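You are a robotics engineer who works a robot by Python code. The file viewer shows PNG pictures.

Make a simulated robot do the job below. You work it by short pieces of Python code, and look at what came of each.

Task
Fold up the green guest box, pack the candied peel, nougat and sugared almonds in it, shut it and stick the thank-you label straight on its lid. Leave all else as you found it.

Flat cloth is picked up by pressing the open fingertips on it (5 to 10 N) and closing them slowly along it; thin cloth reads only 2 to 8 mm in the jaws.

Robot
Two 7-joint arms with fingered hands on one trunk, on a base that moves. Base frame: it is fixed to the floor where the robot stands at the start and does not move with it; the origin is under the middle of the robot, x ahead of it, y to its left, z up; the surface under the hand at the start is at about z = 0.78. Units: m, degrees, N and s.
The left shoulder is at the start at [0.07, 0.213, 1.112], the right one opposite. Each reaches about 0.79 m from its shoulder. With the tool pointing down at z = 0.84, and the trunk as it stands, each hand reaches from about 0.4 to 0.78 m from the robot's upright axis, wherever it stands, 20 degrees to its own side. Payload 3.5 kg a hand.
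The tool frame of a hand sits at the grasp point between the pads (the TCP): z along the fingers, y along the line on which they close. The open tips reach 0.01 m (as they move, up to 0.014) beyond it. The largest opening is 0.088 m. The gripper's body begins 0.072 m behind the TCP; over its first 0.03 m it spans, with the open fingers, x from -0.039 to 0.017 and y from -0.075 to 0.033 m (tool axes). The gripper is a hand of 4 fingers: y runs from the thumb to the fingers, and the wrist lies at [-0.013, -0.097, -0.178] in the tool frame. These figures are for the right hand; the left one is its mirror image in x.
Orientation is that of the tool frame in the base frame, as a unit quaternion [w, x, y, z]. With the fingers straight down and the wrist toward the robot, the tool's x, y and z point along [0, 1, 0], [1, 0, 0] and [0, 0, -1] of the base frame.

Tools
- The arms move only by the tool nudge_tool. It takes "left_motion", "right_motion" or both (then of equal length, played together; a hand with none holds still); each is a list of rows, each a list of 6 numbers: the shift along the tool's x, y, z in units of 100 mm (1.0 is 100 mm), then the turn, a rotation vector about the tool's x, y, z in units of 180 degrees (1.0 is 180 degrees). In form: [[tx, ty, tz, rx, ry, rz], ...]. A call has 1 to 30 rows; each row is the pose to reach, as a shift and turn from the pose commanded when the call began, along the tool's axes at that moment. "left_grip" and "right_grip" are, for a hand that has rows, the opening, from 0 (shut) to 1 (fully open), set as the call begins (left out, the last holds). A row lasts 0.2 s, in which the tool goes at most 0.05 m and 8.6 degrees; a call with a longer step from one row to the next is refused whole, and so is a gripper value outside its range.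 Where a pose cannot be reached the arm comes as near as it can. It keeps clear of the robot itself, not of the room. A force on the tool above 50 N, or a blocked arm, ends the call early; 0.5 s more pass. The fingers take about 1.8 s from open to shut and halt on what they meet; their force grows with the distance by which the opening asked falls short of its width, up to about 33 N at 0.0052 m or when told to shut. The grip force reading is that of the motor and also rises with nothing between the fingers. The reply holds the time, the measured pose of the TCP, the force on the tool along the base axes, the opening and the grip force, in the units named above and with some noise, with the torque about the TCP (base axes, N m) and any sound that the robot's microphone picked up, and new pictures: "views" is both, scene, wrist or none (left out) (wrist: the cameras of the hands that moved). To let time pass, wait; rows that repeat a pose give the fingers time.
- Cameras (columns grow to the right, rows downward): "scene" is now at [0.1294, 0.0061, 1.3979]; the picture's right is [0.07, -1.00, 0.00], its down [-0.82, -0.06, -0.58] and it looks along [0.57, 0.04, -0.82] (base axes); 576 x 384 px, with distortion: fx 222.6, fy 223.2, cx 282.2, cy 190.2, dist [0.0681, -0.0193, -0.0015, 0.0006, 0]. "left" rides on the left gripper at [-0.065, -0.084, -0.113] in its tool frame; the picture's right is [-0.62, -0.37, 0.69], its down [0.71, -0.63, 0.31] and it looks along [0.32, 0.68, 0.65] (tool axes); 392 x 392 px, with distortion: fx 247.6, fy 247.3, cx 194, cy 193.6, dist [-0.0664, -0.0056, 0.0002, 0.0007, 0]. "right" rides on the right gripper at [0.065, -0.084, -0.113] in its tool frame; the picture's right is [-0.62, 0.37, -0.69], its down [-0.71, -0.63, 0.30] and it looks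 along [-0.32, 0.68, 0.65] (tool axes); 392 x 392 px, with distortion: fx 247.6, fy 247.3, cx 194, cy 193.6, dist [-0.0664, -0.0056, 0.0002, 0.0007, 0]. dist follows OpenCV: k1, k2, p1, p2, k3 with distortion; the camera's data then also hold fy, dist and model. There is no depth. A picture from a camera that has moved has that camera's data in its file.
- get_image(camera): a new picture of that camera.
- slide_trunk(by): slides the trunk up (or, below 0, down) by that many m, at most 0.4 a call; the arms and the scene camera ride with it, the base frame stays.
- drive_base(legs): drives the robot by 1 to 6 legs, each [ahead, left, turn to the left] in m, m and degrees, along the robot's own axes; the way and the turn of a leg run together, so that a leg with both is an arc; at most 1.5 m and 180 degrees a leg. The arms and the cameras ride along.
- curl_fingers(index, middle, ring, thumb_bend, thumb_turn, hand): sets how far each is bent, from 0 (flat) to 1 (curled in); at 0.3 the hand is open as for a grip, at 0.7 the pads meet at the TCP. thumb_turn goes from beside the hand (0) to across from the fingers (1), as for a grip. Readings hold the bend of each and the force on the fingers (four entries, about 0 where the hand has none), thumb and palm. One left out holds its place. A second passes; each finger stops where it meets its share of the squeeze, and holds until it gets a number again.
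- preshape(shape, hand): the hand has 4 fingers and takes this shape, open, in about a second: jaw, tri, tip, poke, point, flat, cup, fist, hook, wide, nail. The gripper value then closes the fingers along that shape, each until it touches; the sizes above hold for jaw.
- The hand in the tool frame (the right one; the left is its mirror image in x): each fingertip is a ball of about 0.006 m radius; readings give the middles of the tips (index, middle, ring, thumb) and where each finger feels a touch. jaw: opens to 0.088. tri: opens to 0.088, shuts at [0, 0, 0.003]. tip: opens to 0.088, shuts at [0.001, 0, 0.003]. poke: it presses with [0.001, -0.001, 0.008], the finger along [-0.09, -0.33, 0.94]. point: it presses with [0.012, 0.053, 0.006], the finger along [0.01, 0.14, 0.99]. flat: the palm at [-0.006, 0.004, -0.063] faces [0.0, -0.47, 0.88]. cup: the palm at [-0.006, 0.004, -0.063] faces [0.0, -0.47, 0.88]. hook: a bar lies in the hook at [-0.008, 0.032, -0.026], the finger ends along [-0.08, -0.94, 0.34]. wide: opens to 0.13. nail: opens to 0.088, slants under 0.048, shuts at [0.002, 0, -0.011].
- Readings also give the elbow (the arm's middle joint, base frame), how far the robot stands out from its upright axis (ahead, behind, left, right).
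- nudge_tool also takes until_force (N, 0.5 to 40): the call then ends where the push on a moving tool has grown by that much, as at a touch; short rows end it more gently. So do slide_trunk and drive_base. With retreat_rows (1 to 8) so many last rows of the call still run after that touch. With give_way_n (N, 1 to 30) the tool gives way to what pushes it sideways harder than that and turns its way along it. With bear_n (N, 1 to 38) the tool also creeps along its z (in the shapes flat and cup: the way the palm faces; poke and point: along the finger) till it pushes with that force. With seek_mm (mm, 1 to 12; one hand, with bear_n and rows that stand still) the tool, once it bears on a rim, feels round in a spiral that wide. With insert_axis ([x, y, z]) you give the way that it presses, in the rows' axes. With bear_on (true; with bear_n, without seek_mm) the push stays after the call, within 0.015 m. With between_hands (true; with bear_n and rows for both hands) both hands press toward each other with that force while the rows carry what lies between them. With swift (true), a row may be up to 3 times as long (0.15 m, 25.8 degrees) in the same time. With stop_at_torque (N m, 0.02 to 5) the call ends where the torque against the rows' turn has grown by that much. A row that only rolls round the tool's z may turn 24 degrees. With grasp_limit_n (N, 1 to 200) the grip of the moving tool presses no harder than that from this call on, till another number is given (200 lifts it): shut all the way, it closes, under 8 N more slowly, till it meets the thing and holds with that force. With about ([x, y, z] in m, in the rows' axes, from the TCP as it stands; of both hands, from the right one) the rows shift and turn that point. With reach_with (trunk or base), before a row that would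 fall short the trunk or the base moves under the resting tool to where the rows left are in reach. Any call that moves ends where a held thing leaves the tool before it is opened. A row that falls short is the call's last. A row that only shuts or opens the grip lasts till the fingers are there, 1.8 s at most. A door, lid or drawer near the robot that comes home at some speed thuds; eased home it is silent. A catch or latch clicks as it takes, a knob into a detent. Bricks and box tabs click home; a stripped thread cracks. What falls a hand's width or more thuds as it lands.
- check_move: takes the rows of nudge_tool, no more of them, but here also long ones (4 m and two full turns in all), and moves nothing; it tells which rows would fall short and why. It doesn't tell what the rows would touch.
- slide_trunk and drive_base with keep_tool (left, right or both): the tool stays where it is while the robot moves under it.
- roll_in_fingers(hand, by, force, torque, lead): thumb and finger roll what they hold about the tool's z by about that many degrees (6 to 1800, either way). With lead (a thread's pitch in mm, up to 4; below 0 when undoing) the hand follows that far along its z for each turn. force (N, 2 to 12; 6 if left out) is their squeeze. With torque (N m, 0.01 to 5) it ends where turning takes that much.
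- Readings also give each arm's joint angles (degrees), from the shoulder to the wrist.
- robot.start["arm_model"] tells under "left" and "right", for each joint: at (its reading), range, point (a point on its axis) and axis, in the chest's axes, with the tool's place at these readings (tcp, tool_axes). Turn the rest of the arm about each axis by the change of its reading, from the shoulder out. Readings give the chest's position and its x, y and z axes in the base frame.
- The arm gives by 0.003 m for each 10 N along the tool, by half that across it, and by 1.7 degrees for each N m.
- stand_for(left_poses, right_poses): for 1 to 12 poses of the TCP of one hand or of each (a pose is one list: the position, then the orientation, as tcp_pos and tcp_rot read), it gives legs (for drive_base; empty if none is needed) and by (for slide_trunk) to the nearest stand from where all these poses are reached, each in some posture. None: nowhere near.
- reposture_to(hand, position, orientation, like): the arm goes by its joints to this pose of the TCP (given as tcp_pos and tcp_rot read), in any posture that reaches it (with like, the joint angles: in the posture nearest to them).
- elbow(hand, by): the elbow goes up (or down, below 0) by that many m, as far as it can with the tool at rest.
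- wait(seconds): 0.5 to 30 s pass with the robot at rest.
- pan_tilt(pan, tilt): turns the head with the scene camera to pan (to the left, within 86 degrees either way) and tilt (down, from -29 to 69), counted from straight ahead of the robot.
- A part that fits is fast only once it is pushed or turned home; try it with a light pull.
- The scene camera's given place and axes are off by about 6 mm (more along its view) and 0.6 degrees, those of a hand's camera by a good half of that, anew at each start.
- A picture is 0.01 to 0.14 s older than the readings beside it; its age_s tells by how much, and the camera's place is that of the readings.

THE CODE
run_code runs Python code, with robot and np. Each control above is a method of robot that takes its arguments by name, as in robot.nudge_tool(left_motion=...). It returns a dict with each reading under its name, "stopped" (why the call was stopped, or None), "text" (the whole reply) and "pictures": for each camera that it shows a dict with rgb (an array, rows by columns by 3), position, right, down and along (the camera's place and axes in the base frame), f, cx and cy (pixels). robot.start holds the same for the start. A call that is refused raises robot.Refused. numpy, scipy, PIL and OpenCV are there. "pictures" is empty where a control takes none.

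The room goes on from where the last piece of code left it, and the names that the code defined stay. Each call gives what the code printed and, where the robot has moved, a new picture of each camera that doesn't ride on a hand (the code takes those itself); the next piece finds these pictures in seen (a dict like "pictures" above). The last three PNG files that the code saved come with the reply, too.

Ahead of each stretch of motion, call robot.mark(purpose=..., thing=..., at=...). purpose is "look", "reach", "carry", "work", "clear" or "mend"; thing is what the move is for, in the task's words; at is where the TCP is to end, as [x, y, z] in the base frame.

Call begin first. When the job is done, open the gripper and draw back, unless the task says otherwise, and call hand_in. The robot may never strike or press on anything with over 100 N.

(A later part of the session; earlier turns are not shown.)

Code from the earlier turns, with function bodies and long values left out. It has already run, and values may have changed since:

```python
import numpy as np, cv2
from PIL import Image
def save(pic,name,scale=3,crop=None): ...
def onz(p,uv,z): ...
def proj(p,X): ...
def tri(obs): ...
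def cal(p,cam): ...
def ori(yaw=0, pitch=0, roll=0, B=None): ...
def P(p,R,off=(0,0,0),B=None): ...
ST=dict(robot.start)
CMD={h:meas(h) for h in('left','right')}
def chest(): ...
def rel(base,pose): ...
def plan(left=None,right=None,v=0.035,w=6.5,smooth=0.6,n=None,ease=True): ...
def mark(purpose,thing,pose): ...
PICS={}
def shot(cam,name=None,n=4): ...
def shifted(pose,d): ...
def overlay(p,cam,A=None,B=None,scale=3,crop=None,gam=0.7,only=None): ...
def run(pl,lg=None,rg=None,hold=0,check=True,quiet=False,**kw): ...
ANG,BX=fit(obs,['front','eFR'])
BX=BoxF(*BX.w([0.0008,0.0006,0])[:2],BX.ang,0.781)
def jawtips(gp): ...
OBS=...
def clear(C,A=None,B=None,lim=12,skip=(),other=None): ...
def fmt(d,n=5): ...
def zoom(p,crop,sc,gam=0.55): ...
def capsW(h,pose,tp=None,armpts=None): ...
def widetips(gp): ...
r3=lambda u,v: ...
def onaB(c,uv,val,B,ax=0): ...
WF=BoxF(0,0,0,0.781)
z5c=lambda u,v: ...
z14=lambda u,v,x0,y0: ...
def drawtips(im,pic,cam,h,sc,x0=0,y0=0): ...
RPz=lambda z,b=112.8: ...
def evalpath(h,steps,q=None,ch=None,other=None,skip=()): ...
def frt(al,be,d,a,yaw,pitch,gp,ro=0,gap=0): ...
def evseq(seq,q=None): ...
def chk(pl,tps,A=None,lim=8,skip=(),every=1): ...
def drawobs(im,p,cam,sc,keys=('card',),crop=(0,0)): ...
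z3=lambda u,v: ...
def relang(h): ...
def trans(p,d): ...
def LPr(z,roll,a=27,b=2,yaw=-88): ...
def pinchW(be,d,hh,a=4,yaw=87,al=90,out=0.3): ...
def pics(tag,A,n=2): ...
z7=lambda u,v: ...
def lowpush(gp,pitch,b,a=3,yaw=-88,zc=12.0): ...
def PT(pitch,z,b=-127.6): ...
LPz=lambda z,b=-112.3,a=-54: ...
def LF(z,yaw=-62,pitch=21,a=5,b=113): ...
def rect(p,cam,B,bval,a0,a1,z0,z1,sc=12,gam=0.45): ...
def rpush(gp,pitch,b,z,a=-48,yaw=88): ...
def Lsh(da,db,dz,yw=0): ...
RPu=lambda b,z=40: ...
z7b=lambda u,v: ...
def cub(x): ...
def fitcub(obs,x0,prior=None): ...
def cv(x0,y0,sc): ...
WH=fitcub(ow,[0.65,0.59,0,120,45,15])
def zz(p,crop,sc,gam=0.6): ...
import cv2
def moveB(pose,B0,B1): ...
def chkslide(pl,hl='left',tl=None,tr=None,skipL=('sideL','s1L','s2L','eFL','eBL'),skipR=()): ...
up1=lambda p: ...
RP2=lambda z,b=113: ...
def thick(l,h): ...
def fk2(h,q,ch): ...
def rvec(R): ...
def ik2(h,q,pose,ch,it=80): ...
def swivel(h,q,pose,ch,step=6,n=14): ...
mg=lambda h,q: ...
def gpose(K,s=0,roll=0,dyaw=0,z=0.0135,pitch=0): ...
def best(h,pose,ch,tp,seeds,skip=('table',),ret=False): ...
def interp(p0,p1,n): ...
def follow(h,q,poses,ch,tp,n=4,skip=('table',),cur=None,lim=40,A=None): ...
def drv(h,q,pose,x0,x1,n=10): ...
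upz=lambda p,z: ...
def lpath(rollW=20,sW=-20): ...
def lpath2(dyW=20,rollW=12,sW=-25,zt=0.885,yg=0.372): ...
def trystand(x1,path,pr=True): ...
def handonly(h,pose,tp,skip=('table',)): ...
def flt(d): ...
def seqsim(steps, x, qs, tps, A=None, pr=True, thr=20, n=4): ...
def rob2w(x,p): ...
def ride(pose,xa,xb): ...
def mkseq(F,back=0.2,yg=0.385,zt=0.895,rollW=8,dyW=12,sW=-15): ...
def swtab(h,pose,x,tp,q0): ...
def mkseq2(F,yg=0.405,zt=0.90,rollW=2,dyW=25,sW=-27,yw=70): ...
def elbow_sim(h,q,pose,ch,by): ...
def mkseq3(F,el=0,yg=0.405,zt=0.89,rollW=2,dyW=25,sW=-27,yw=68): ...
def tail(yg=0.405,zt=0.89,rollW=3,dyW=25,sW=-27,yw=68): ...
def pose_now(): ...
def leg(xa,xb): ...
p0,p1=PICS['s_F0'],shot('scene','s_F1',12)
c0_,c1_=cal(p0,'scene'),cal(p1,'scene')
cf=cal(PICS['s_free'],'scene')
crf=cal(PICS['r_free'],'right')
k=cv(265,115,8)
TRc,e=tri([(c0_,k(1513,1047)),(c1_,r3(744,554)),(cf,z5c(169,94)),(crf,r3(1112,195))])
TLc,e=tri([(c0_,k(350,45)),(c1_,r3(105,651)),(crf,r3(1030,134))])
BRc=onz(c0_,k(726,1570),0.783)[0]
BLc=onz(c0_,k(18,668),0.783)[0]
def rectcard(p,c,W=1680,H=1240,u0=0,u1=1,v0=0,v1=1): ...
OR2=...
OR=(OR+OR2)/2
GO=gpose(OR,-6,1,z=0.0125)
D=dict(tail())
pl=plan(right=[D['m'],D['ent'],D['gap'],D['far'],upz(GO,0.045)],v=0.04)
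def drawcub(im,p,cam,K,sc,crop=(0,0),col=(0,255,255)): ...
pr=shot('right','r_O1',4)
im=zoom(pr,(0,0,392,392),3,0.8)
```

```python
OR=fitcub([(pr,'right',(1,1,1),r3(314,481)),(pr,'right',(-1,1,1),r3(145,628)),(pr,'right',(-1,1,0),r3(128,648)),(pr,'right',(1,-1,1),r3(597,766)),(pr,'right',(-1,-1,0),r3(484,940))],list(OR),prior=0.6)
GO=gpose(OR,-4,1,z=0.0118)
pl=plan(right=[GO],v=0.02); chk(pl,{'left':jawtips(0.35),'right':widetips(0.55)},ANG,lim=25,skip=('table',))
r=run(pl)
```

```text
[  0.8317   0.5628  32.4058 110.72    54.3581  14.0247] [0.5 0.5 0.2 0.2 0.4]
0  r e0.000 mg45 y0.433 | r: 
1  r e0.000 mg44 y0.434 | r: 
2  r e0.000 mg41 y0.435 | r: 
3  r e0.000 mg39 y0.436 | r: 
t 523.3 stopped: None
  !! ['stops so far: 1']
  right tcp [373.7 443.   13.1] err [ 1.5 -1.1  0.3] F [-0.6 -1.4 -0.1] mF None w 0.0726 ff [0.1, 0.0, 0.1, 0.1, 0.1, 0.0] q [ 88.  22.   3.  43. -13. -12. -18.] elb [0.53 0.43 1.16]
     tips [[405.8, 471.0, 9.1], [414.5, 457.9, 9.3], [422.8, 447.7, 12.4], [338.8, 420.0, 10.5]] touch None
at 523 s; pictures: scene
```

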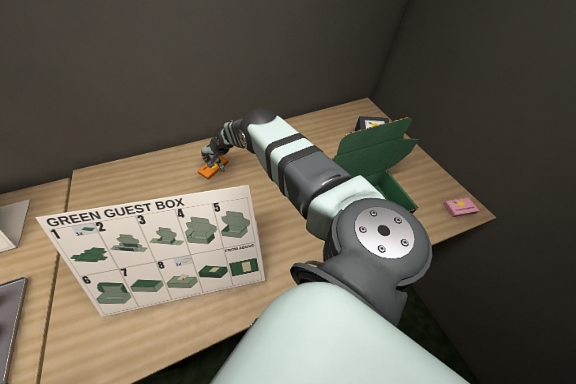

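```python
r=run({'right':[CMD['right']]},rg=0.0,grasp_limit_n=15)
pr=shot('right','r_O2',3)
im=zoom(pr,(0,0,392,392),3,0.8); drawcub(im,pr,'right',OR,3); Image.fromarray(im).save('a.png')
```

```text
t 524.8 stopped: None
  !! ['stops so far: 1']
  right tcp [373.8 442.9  13.2] err [ 1.6 -1.2  0.4] F [-0.7  0.1  0.4] mF [-0.01  0.08  0.04] w 0.053 ff [1.1, 0.0, 0.0, 0.0, 1.4, 0.0] q [ 88.  22.   3.  43. -13. -12. -18.] elb [0.53 0.43 1.16]
     tips [[394.3, 463.0, 9.1], [404.2, 451.4, 10.2], [412.5, 441.2, 12.8], [343.5, 422.6, 10.4]] touch [[391.2, 460.7, 9.0], None, None, [348.3, 425.5, 9.5]]
at 525 s; pictures: scene, a.png
```

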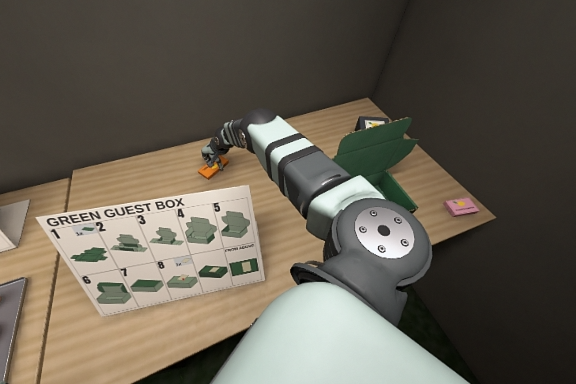

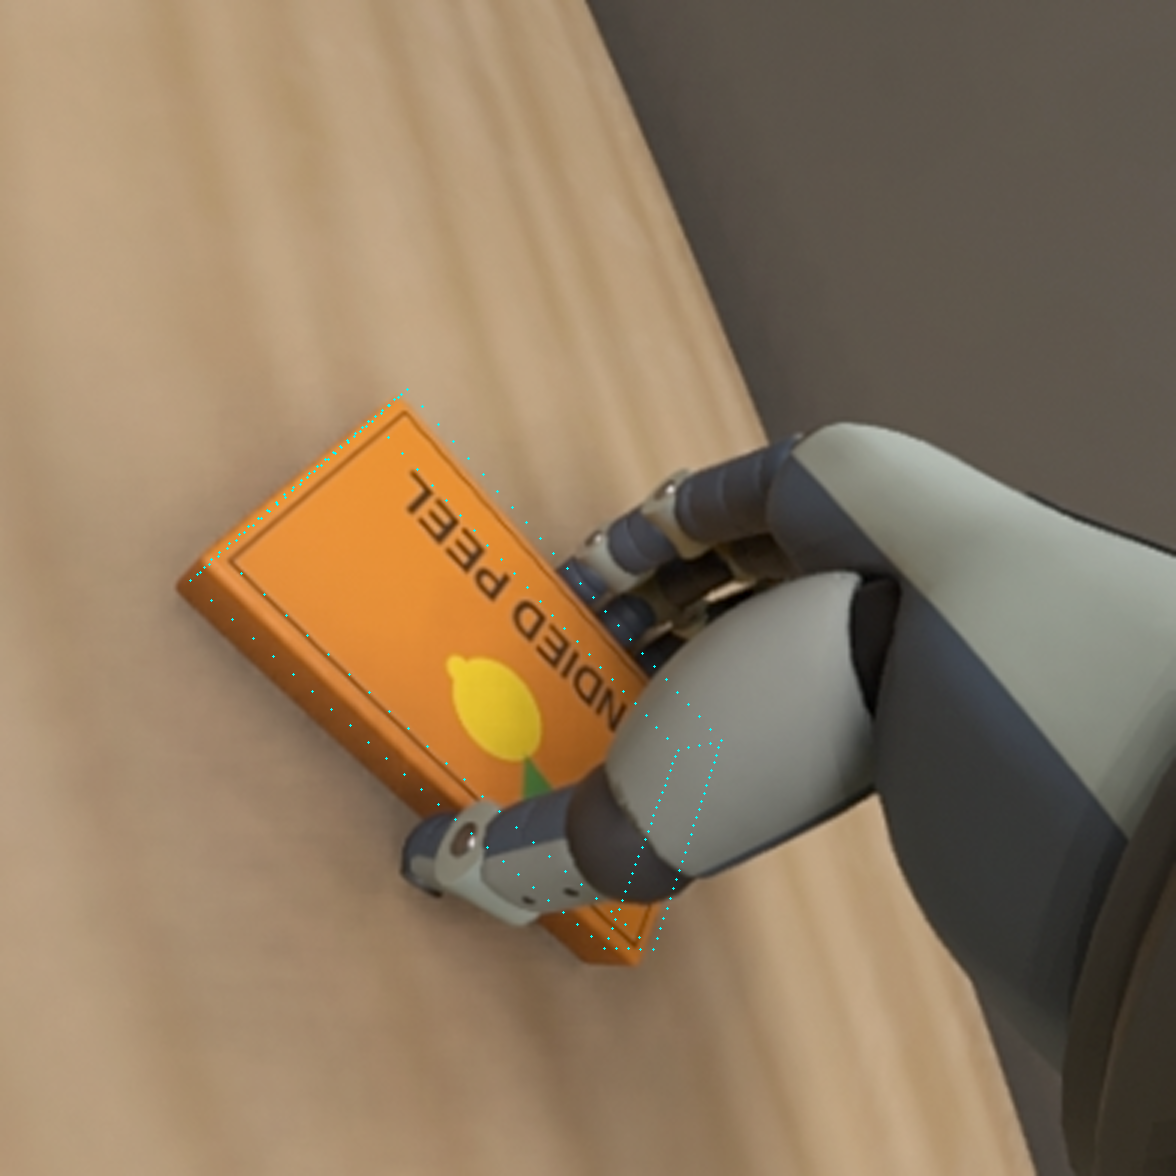

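```python
PO=P([12,52,16],ori(90,0))
mark('carry','candied peel',PO)
c0=CMD['right']
r=run({'right':[c0]*3+[upz(c0,z) for z in(0.006,0.016,0.03)]},rg=0.0)
pr=shot('right','r_O3',3); save(pr,'a.png',3)
```

```text
t 526.5 stopped: None
  !! ['stops so far: 1']
  right tcp [371.1 443.   42.7] err [-1.1 -1.2 -0.1] F [ 0.8 -0.1 -1.5] mF None w 0.0484 ff [8.4, 4.9, 1.7, 0.0, 14.9, 0.0] q [ 96.  22.   1.  50. -12. -10. -19.] elb [0.54 0.43 1.19]
     tips [[392.1, 463.9, 38.9], [400.0, 451.7, 39.9], [408.2, 440.4, 42.0], [342.2, 425.0, 40.1]] touch [[388.7, 461.4, 39.4], [397.5, 449.1, 39.4], [403.3, 437.8, 41.9], [346.4, 426.7, 39.1]]
at 526 s; pictures: scene, a.png
```

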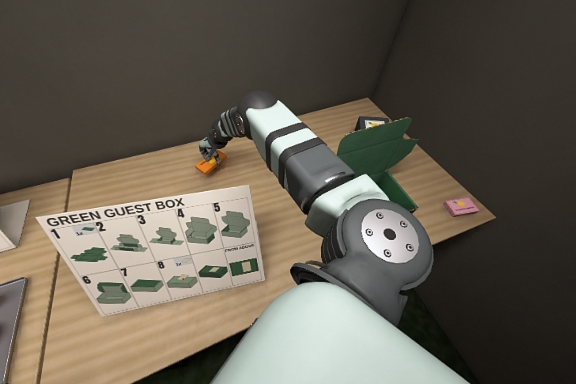

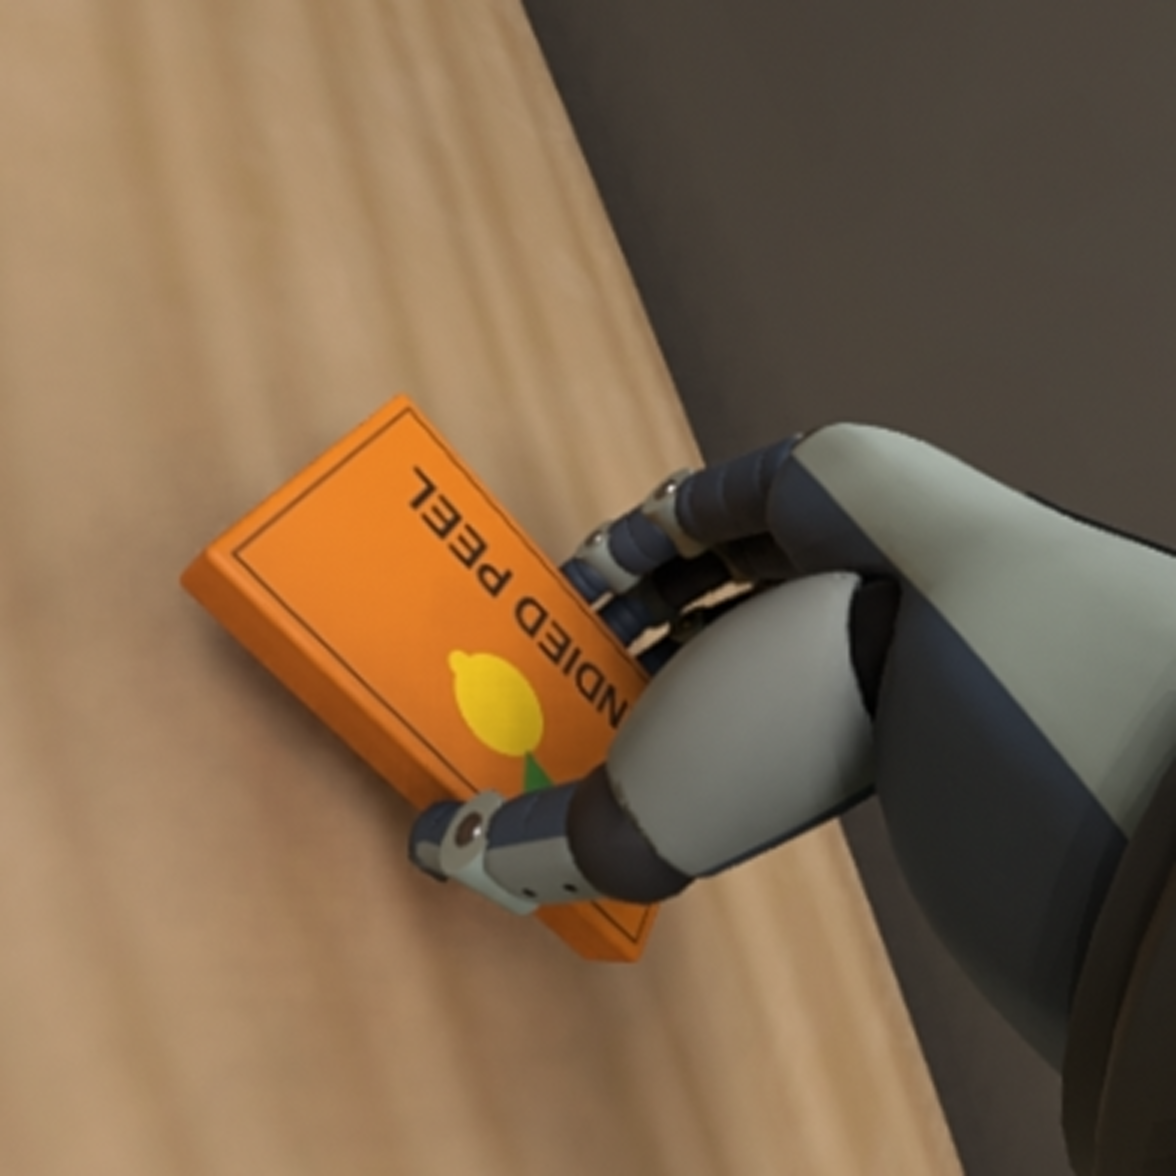

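```python
_capsW0=capsW
HELD={'left':None,'right':None}
def capsW(h,pose,tp=None,armpts=None):
    C=_capsW0(h,pose,tp,armpts)
    if HELD[h] is not None:
        (xa,xb),(ya,yb),z,r=HELD[h]; p,R=pose; w=lambda x,y:p+R@np.array([x,y,z])/1000
        xa+=r;xb-=r;ya+=r;yb-=r
        C+=[(w(xa,ya),w(xb,ya),r/1000,'held'),(w(xa,yb),w(xb,yb),r/1000,'held'),(w(xa,ya),w(xa,yb),r/1000,'held'),(w(xb,ya),w(xb,yb),r/1000,'held')]
    return C
HELD['right']=((-54,62),(-30,28),5,7)
PO=P([12,53,15.5],ori(90,1))
pl=plan(right=[D['far'],D['gap'],D['ent'],D['m'],upz(PO,0.088)],v=0.04)
chk(pl,{'left':jawtips(0.35),'right':widetips(0.39)},ANG,lim=22)
```

```text
0  r e0.000 mg46 y0.426 | r: 
1  r e0.000 mg48 y0.409 | r: 
2  r e0.000 mg51 y0.392 | r: 
3  r e0.000 mg51 y0.369 | r: 
4  r e0.000 mg46 y0.342 | r: 
5  r e0.000 mg39 y0.319 | r: 
6  r e0.000 mg33 y0.301 | r: 
7  r e0.000 mg27 y0.285 | r: 
8  r e0.000 mg21 y0.271 | r: 
9  r e0.000 mg16 y0.258 | r: 
10  r e0.000 mg11 y0.245 | r: 
11  r e0.000 mg12 y0.220 | r: 
12  r e0.000 mg16 y0.187 | r: wingL/held:17
13  r e0.000 mg22 y0.155 | r: wingL/held:19 s1L/held:20 sideL/held:21 s1L/th3:22
14  r e0.000 mg23 y0.119 | r: s1L/held:16 wingL/held:18 s2L/held:18 sideL/held:18
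15  r e0.000 mg21 y0.082 | r: lid/held:14 s1L/mid3:16 s1L/idx3:17 s2L/mid3:17
16  r e0.000 mg19 y0.061 | r: lid/held:12 tuck/fore1:17 back/held:18 tuck/wrist:19
at 526 s; pictures: none, as the robot has not moved
```

```python
r=run(pl)
pr=shot('right','r_O4',4); Image.fromarray(overlay(pr,'right',ANG,BX,3)).save('a.png')
```

```text
t 530.4 stopped: None
  !! ['stops so far: 1']
  right tcp [ 12.6  51.1 105. ] err [ 0.6 -1.9  1.5] F [ 0.3 -0.1 -0.4] mF None w 0.048 ff [8.0, 5.0, 1.9, 0.1, 14.9, 0.0] q [ 145.   59.  -82.   98.  -66.  -40. -115.] elb [0.44 0.2  1.29]
     tips [[7.6, 79.7, 102.5], [23.1, 78.9, 102.8], [36.3, 79.1, 105.1], [11.4, 17.2, 101.6]] touch [[8.0, 76.0, 102.5], [22.9, 76.5, 102.4], [35.2, 75.0, 105.2], [12.2, 20.9, 101.3]]
at 530 s; pictures: scene, a.png
```

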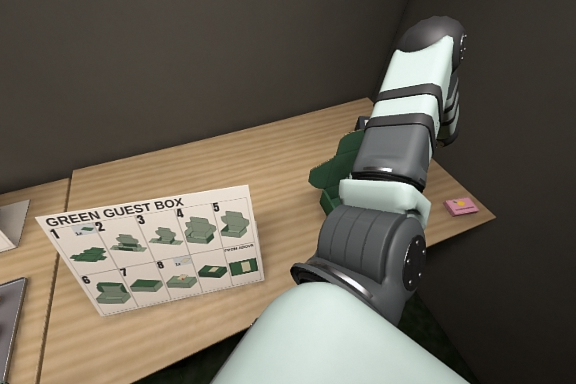

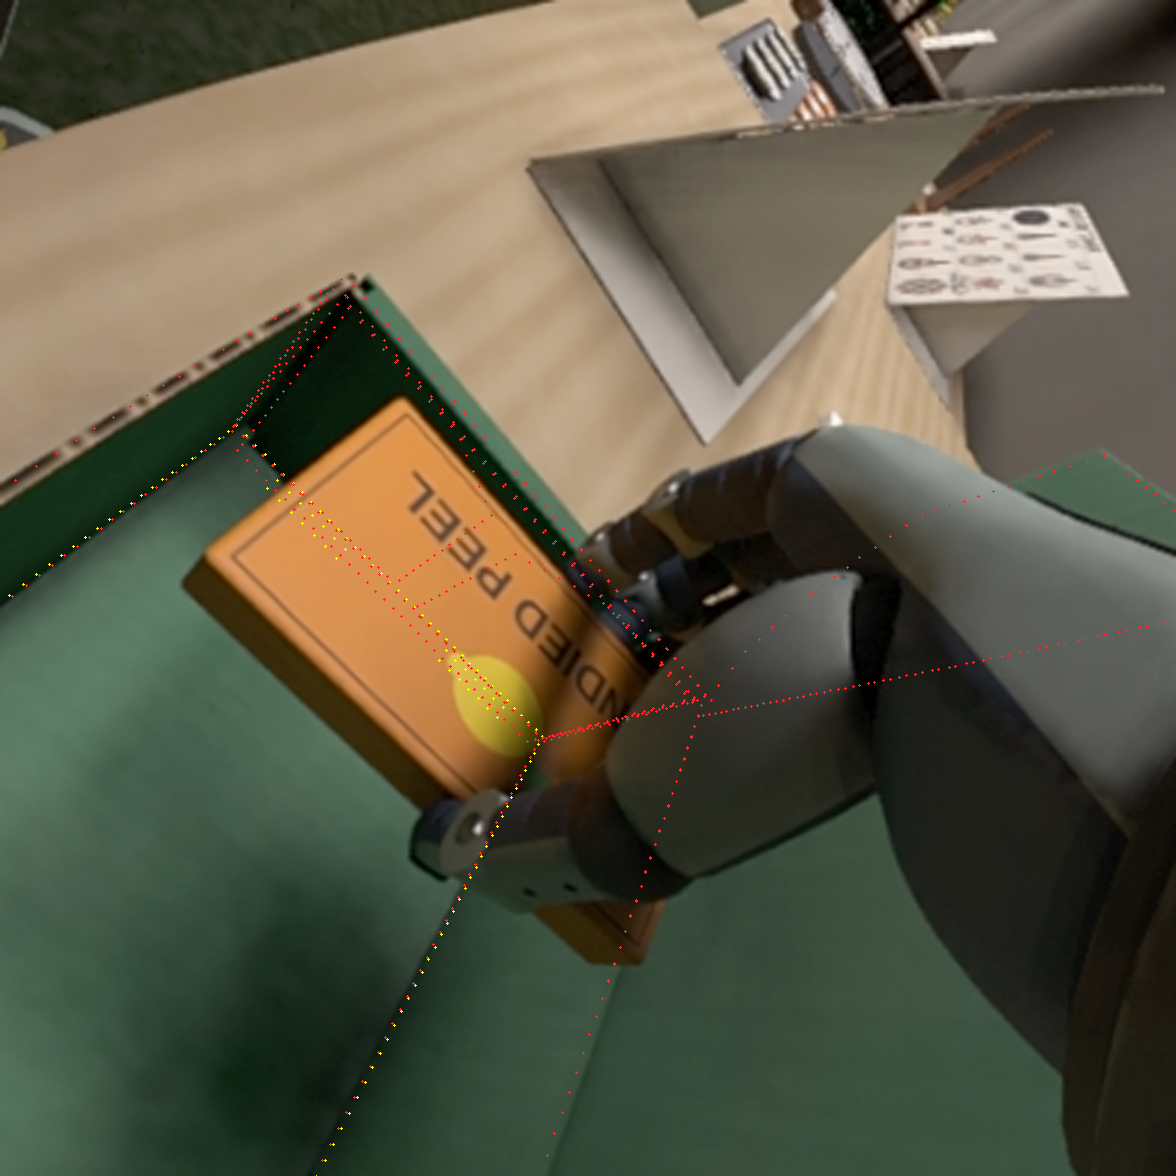

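```python
PO=P([11,57,15.5],ori(90,1))
pl=plan(right=[upz(PO,0.05),PO],v=0.022); chk(pl,{'left':jawtips(0.35),'right':widetips(0.46)},ANG,lim=14,skip=('table','base'))
r=run(pl,hold=1)
```

```text
0  r e0.000 mg20 y0.062 | r: lid/held:11 back/held:12
1  r e0.000 mg22 y0.063 | r: s2L/mid2:10 s2L/ring2:10 s2L/idx2:10 s1L/mid2:10
2  r e0.000 mg25 y0.064 | r: s2L/ring2:6 s2L/mid2:6 s2L/idx2:7 s2L/ring3:7
3  r e0.000 mg28 y0.065 | r: s2L/ring1:3 s2L/idx1:4 s2L/mid1:5 s2L/ring2:5
4  r e0.000 mg31 y0.065 | r: s2L/ring1:3 s2L/idx1:4 s2L/mid1:4 s2L/ring2:5
5  r e0.000 mg32 y0.066 | r: s2L/ring1:3 s2L/idx1:4 s2L/mid1:4 s2L/ring2:5
t 532.0 stopped: None
  !! ['stops so far: 1']
  right tcp [11.1 55.8 16.3] err [ 0.1 -1.2  0.8] F [0.4 1.1 0. ] mF None w 0.0483 ff [8.2, 4.9, 1.8, 0.1, 15.1, 0.0] q [ 137.   72.  -65.   90.  -52.  -38. -121.] elb [0.44 0.17 1.23]
     tips [[6.1, 84.3, 13.8], [21.6, 83.5, 14.1], [34.8, 83.8, 16.4], [9.9, 21.8, 12.9]] touch [[6.1, 81.1, 13.8], [21.0, 80.8, 13.9], [32.6, 79.5, 16.9], [11.3, 26.0, 12.1]]
at 532 s; pictures: scene
```

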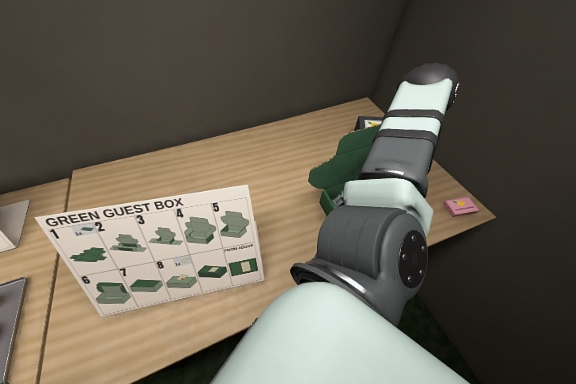

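```python
HELD['right']=None
for sW,rl,dy in((-27,3,25),(-27,4,20),(-30,5,18),(-30,6,15),(-33,5,15)):
    GW=gpose(WH,sW,rl,dy,z=0.0125); w0=(GW[0]+[0.025,-0.085,0.05],GW[1])
    q,o=follow('right',np.array(ST['right_joint angles']),[('up',upz(PO,0.085)),('m',D['m']),('ent',D['ent']),('gap',D['gap']),('w0',w0),('ovW',upz(GW,0.025)),('W',GW)],chest(),widetips(0.52),cur=PO,n=5,skip=('table','plate'))
    print(sW,rl,dy,[(z[0],z[1],round(z[2])) for z in o[3:]],o[-1][6].round(3),((GW[1]@widetips(0.4).T).T[:,2]+GW[0][2]*1000-781).round(1))
```

```text
-27 3 25 [('gap', (22.9, ('tuck', 'fore')), 13), ('w0', (34.1, ('tuck', 'fore')), 27), ('ovW', (18.7, ('card', 'fore')), 38), ('W', (14.7, ('card', 'fore')), 38)] [0.523 0.464 1.255] [ 9.8  8.4 10.6  9.5]
-27 4 20 [('gap', (22.9, ('tuck', 'fore')), 13), ('w0', (34.1, ('tuck', 'fore')), 26), ('ovW', (13.3, ('card', 'fore')), 37), ('W', (9.6, ('card', 'fore')), 37)] [0.522 0.468 1.255] [ 9.9  8.3 10.2  9.5]
-30 5 18 [('gap', (22.9, ('tuck', 'fore')), 13), ('w0', (33.1, ('tuck', 'fore')), 26), ('ovW', (13.2, ('card', 'fore')), 38), ('W', (9.6, ('card', 'fore')), 38)] [0.523 0.465 1.255] [9.9 8.1 9.8 9.5]
-30 6 15 [('gap', (22.9, ('tuck', 'fore')), 13), ('w0', (32.8, ('tuck', 'fore')), 26), ('ovW', (10.6, ('card', 'fore')), 38), ('W', (7.2, ('card', 'fore')), 38)] [0.523 0.466 1.255] [10.   7.9  9.4  9.5]
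-33 5 15 [('gap', (22.9, ('tuck', 'fore')), 13), ('w0', (32.9, ('tuck', 'fore')), 26), ('ovW', (9.5, ('card', 'fore')), 37), ('W', (6.2, ('card', 'fore')), 37)] [0.522 0.468 1.256] [9.9 8.1 9.8 9.5]
at 532 s; pictures: none, as the robot has not moved
```

```python
GW=gpose(WH,-28,4,20,z=0.0115,pitch=-2); w0=(GW[0]+[0.018,-0.04,0.04],GW[1])
c0=CMD['right']
pl=plan(right=[shifted(c0,[0,-3,45]),shifted(c0,[0,0,88]),D['m'],D['ent'],D['gap'],(GW[0]+[0.02,-0.11,0.07],ori(35,-1,3,B=WF)),w0],v=0.04,smooth=0.5)
pl={'right':[c0,c0,shifted(c0,[0,-2,6])]+pl['right']}
chk(pl,{'left':jawtips(0.35),'right':widetips(0.49)},ANG,lim=14,skip=('table','base'))
mark('clear','candied peel',shifted(c0,[0,0,88]))
r=run({'right':pl['right'][:6]},rg=0.49)
pr=shot('right','r_O5',3); Image.fromarray(overlay(pr,'right',ANG,BX,3)).save('a.png')
```

```text
0  r e0.000 mg33 y0.066 | r: s2L/ring1:2 s2L/ring2:3 s2L/idx1:3 s2L/mid1:3
1  r e0.000 mg33 y0.066 | r: s2L/ring1:2 s2L/ring2:3 s2L/idx1:3 s2L/mid1:3
2  r e0.000 mg31 y0.064 | r: s2L/ring1:4 s2L/ring2:5 s2L/idx1:6 s2L/mid1:6
3  r e0.000 mg28 y0.063 | r: s2L/ring1:4 s2L/ring2:5 s2L/idx1:5 s2L/mid1:5
4  r e0.000 mg22 y0.062 | r: s2L/mid2:8 s2L/ring2:8 s2L/idx2:8 s1L/ring2:9
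5  r e0.000 mg19 y0.074 | r: s1L/mid3:13 s1L/idx3:14 s2L/mid3:14
6  r e0.000 mg21 y0.108 | r: 
7  r e0.000 mg23 y0.144 | r: 
8  r e0.000 mg18 y0.176 | r: 
9  r e0.000 mg13 y0.208 | r: 
10  r e0.000 mg11 y0.238 | r: 
11  r e0.000 mg14 y0.254 | r: 
12  r e0.000 mg19 y0.265 | r: 
13  r e0.000 mg24 y0.277 | r: 
14  r e0.000 mg27 y0.291 | r: 
15  r e0.000 mg29 y0.306 | r: 
16  r e0.000 mg31 y0.322 | r: 
17  r e0.000 mg34 y0.340 | r: 
18  r e0.000 mg37 y0.360 | r: 
19  r e0.000 mg38 y0.393 | r: 
20  r e0.000 mg39 y0.421 | r: 
21  r e0.000 mg41 y0.436 | r: 
t 535.2 stopped: None
  !! ['stops so far: 1']
  right tcp [  9.8  66.7 101.9] err [-0.1 -0.3 -0.2] F [ 0.3  0.1 -1. ] mF None w 0.0643 ff [0.1, 0.1, 0.0, 0.1, 0.0, 0.1] q [ 143.   58.  -80.  102.  -64.  -38. -117.] elb [0.45 0.21 1.3 ]
     tips [[5.4, 105.0, 99.3], [18.9, 104.8, 98.9], [33.3, 105.0, 102.8], [9.3, 26.9, 98.8]] touch None
at 535 s; pictures: scene, a.png
```

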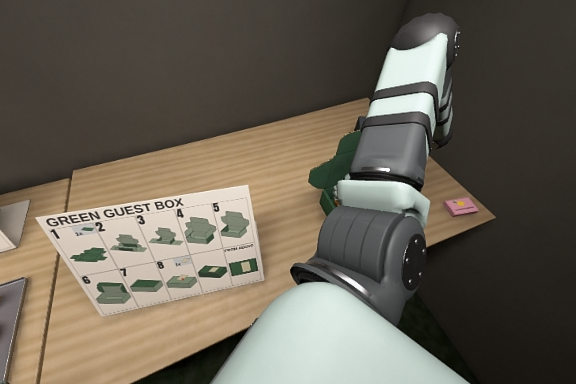

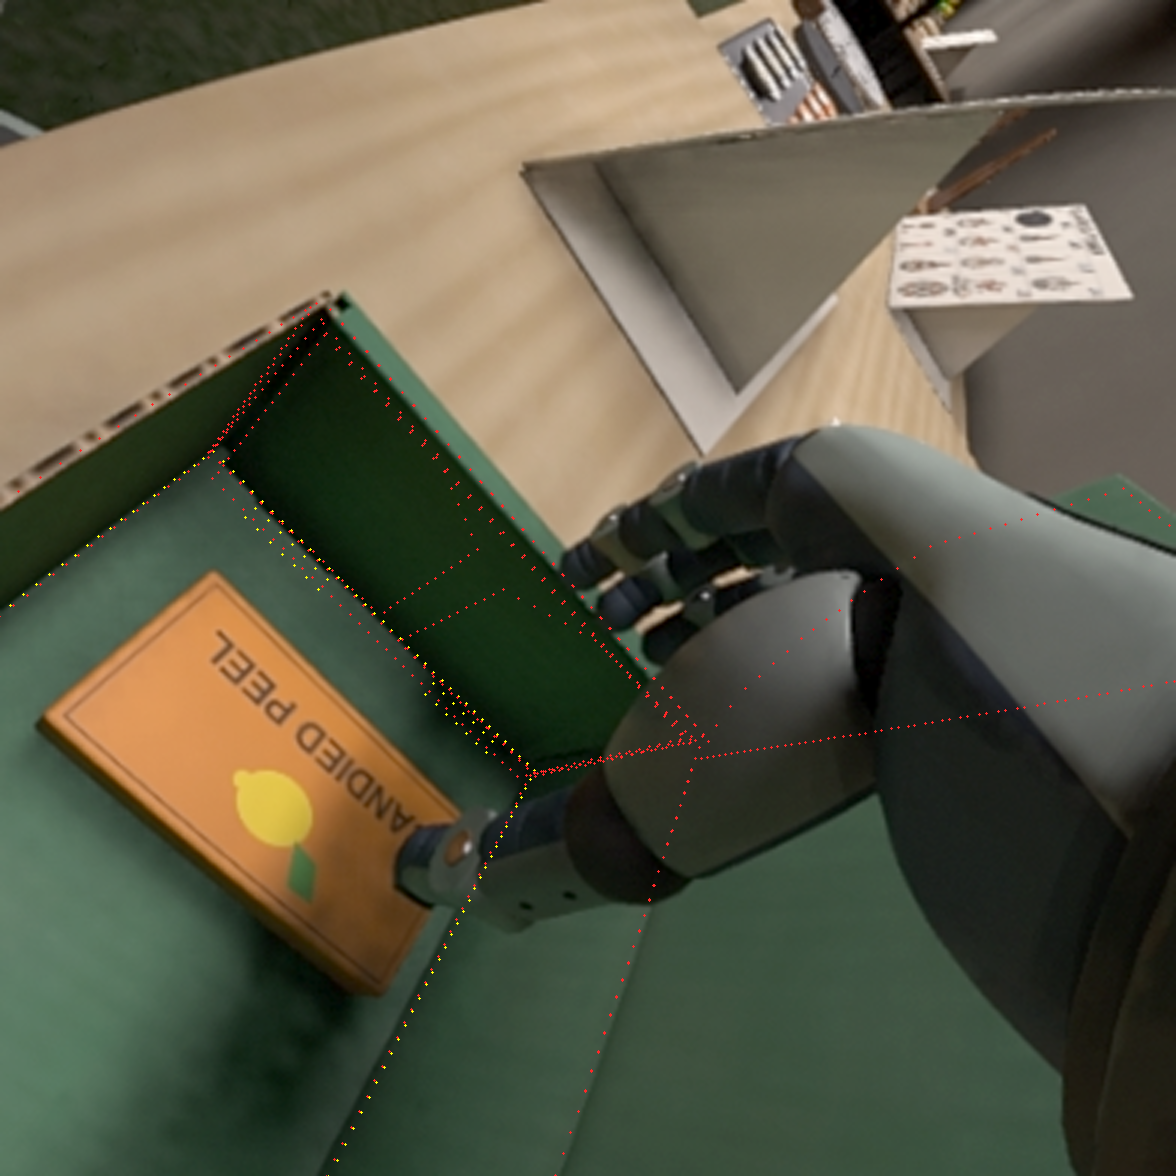

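```python
c=cal(pr,'right'); print([onaB(c,r3(*uv),18,BX,2).round(1) for uv in[(216,568),(43,712),(383,993)]])
mark('reach','nougat',GW)
r=run({'right':pl['right'][6:]},rg=0.52)
pr=shot('right','r_W1',4); ps=shot('scene','s_W1',3)
im=zoom(pr,(0,0,392,392),3,0.8); drawcub(im,pr,'right',WH,3); Image.fromarray(im).save('a.png')
im=zoom(ps,(150,60,400,260),6,0.8); drawobs(im,ps,'scene',6,('card',),(150,60)); Image.fromarray(im).save('b.png')
q,e,pts=ik2('right',ST['right_joint angles'],CMD['right'],chest()); print(pts.round(3),fmt(clear(capsW('right',CMD['right'],None,pts),ANG,None,30),5))
```

```text
[array([-50.5,  83.9,  18. ]), array([-52.9,  29. ,  18. ]), array([56.7, 26. , 18. ])]
t 539.6 stopped: None
  !! ['stops so far: 1']
  right tcp [219.2 416.2  50.9] err [ 0.9 -0.6 -1.6] F [ 0.3 -1.  -0.4] mF None w 0.0684 ff [0.0, 0.0, 0.1, 0.0, 0.0, 0.0] q [118.  20.  -5. 103.  -6.  21. -12.] elb [0.52 0.43 1.29]
     tips [[253.6, 436.8, 46.1], [259.6, 424.1, 45.3], [264.9, 411.3, 47.7], [181.1, 400.5, 50.6]] touch None
[[0.21  0.449 1.189]
 [0.244 0.39  1.189]
 [0.323 0.401 1.228]
 [0.519 0.432 1.291]
 [0.591 0.464 1.082]
 [0.604 0.48  1.012]
 [0.632 0.494 0.967]] card/fore:45
at 540 s; pictures: scene, a.png, b.png
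```

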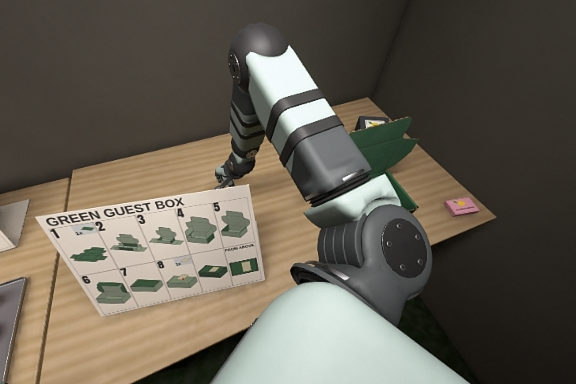

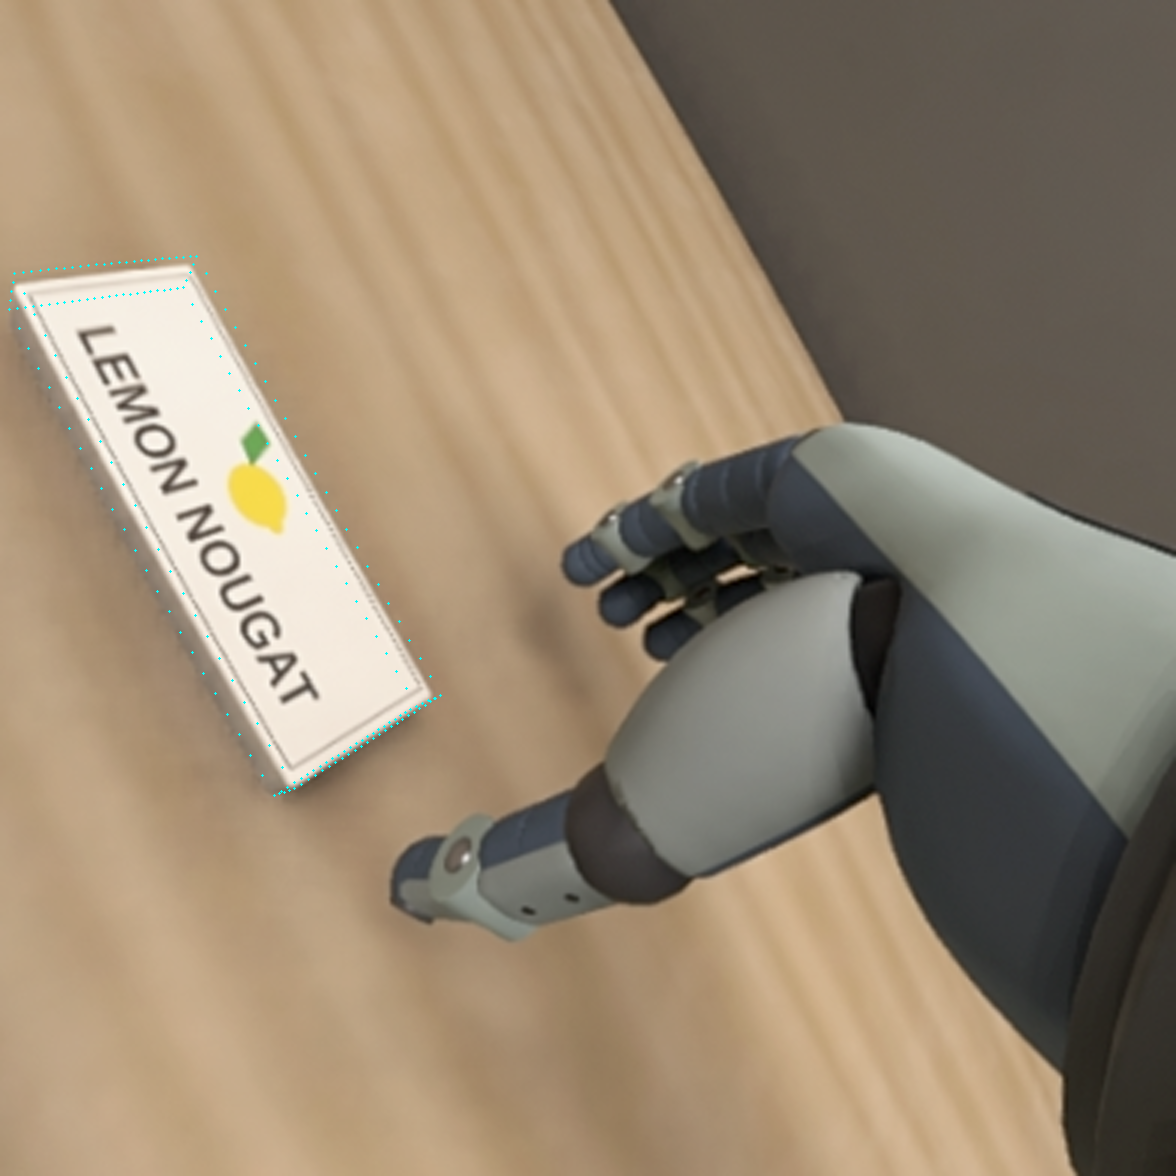

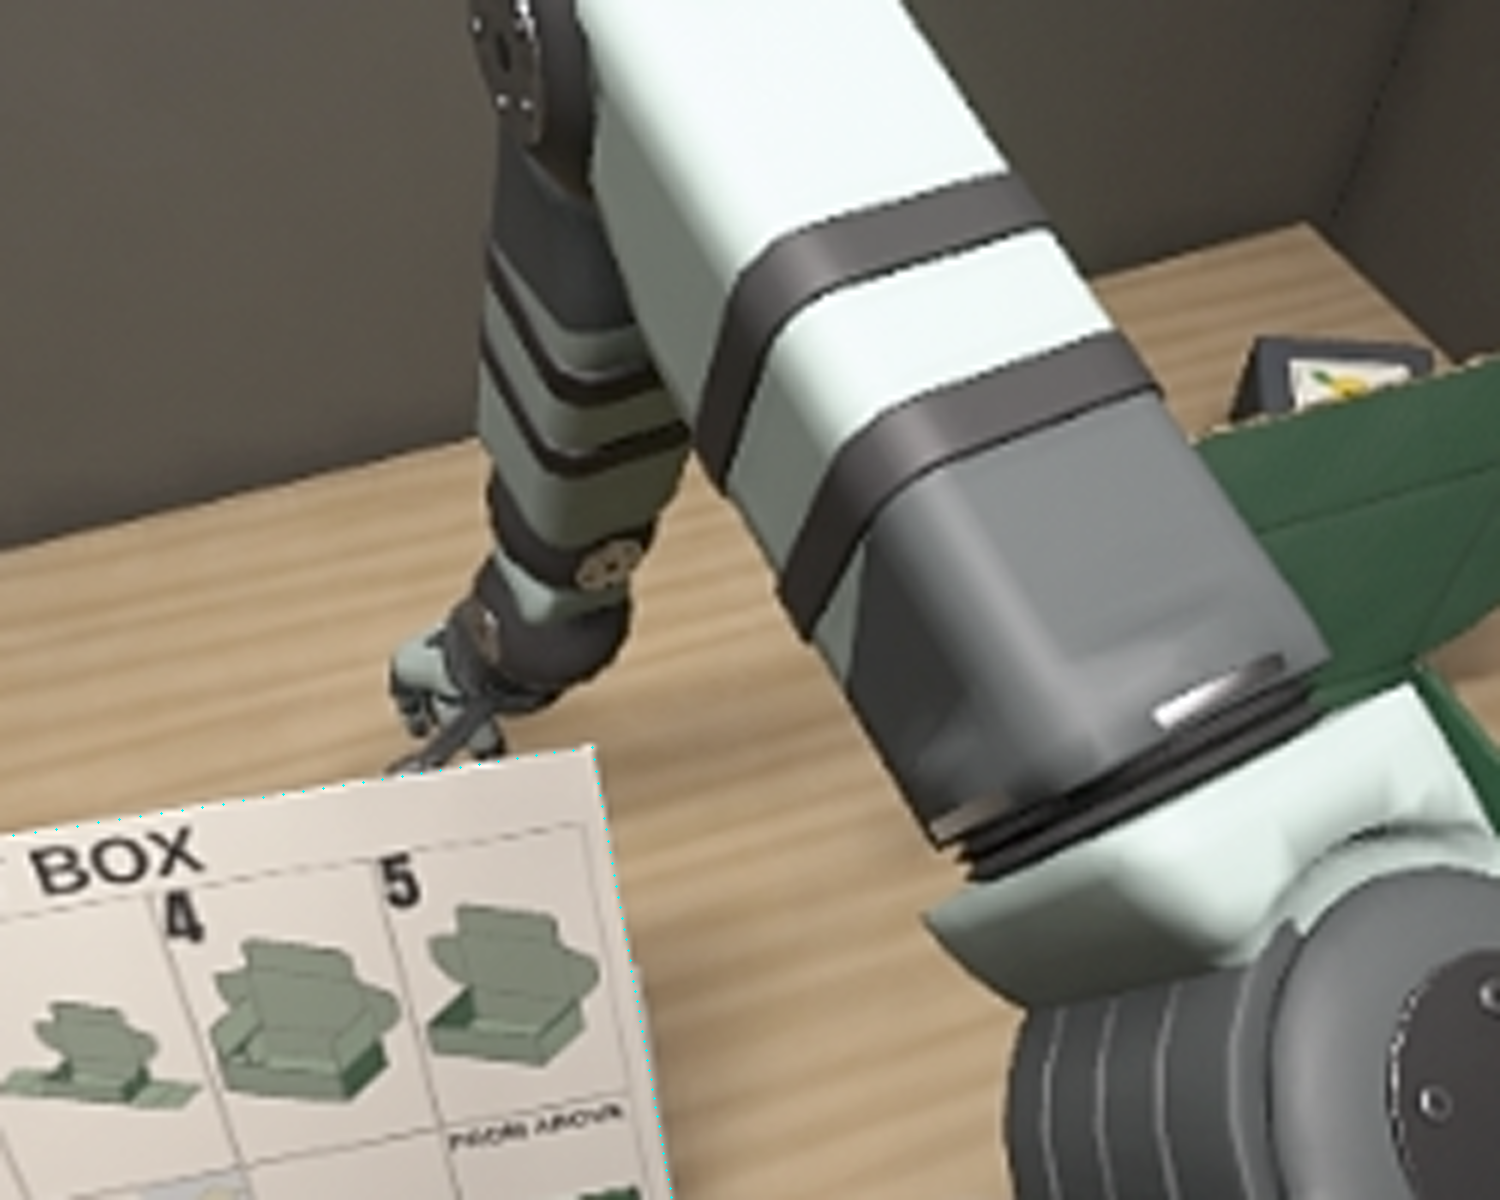

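```python
WH=fitcub([(pr,'right',(1,1,1),r3(191,263)),(pr,'right',(-1,1,1),r3(12,287)),(pr,'right',(1,-1,1),r3(436,693)),(pr,'right',(-1,-1,1),r3(289,790)),(pr,'right',(-1,-1,0),r3(277,790))],list(WH),prior=0.3)
for sW,rl,dy,pt in((-26,4,20,-2),(-24,4,16,-2),(-22,3,16,-2),(-24,4,12,-2)):
    GW=gpose(WH,sW,rl,dy,z=0.011,pitch=pt)
    q,o=follow('right',np.array(ST['right_joint angles']),[('ovW',upz(GW,0.022)),('W',GW)],chest(),widetips(0.52),cur=CMD['right'],n=5,skip=('table','plate'))
    print(sW,rl,dy,[(z[0],z[1],round(z[2])) for z in o],((GW[1]@widetips(0.35).T).T[:,2]+GW[0][2]*1000-781).round(1))
```

```text
[  0.6608   0.6045   2.0347 121.8387  41.392    9.3144] [0.6 0.5 0.3 0.9 0.8]
-26 4 20 [('ovW', (17.9, ('card', 'fore')), 38), ('W', (14.5, ('card', 'fore')), 38)] [7.4 5.7 7.7 9. ]
-24 4 16 [('ovW', (11.6, ('card', 'fore')), 37), ('W', (8.6, ('card', 'fore')), 37)] [7.4 5.7 7.7 9. ]
-22 3 16 [('ovW', (8.9, ('card', 'fore')), 36), ('W', (5.9, ('card', 'fore')), 36)] [7.3 5.9 8.1 9. ]
-24 4 12 [('ovW', (6.0, ('card', 'fore')), 36), ('W', (3.3, ('card', 'fore')), 36)] [7.4 5.7 7.7 9. ]
at 540 s; pictures: none, as the robot has not moved
```

```python
pr=shot('right','r_W1',10)
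Image.fromarray(zoom(pr,(60,200,160,280),14,1.0)).save('a.png')
Image.fromarray(zoom(PICS['s_free'],(275,120,310,150),36,1.0)).save('b.png')
Image.fromarray(zoom(pr,(0,75,80,145),14,1.0)).save('c.png')
```

```text
at 540 s; pictures: a.png, b.png, c.png
```

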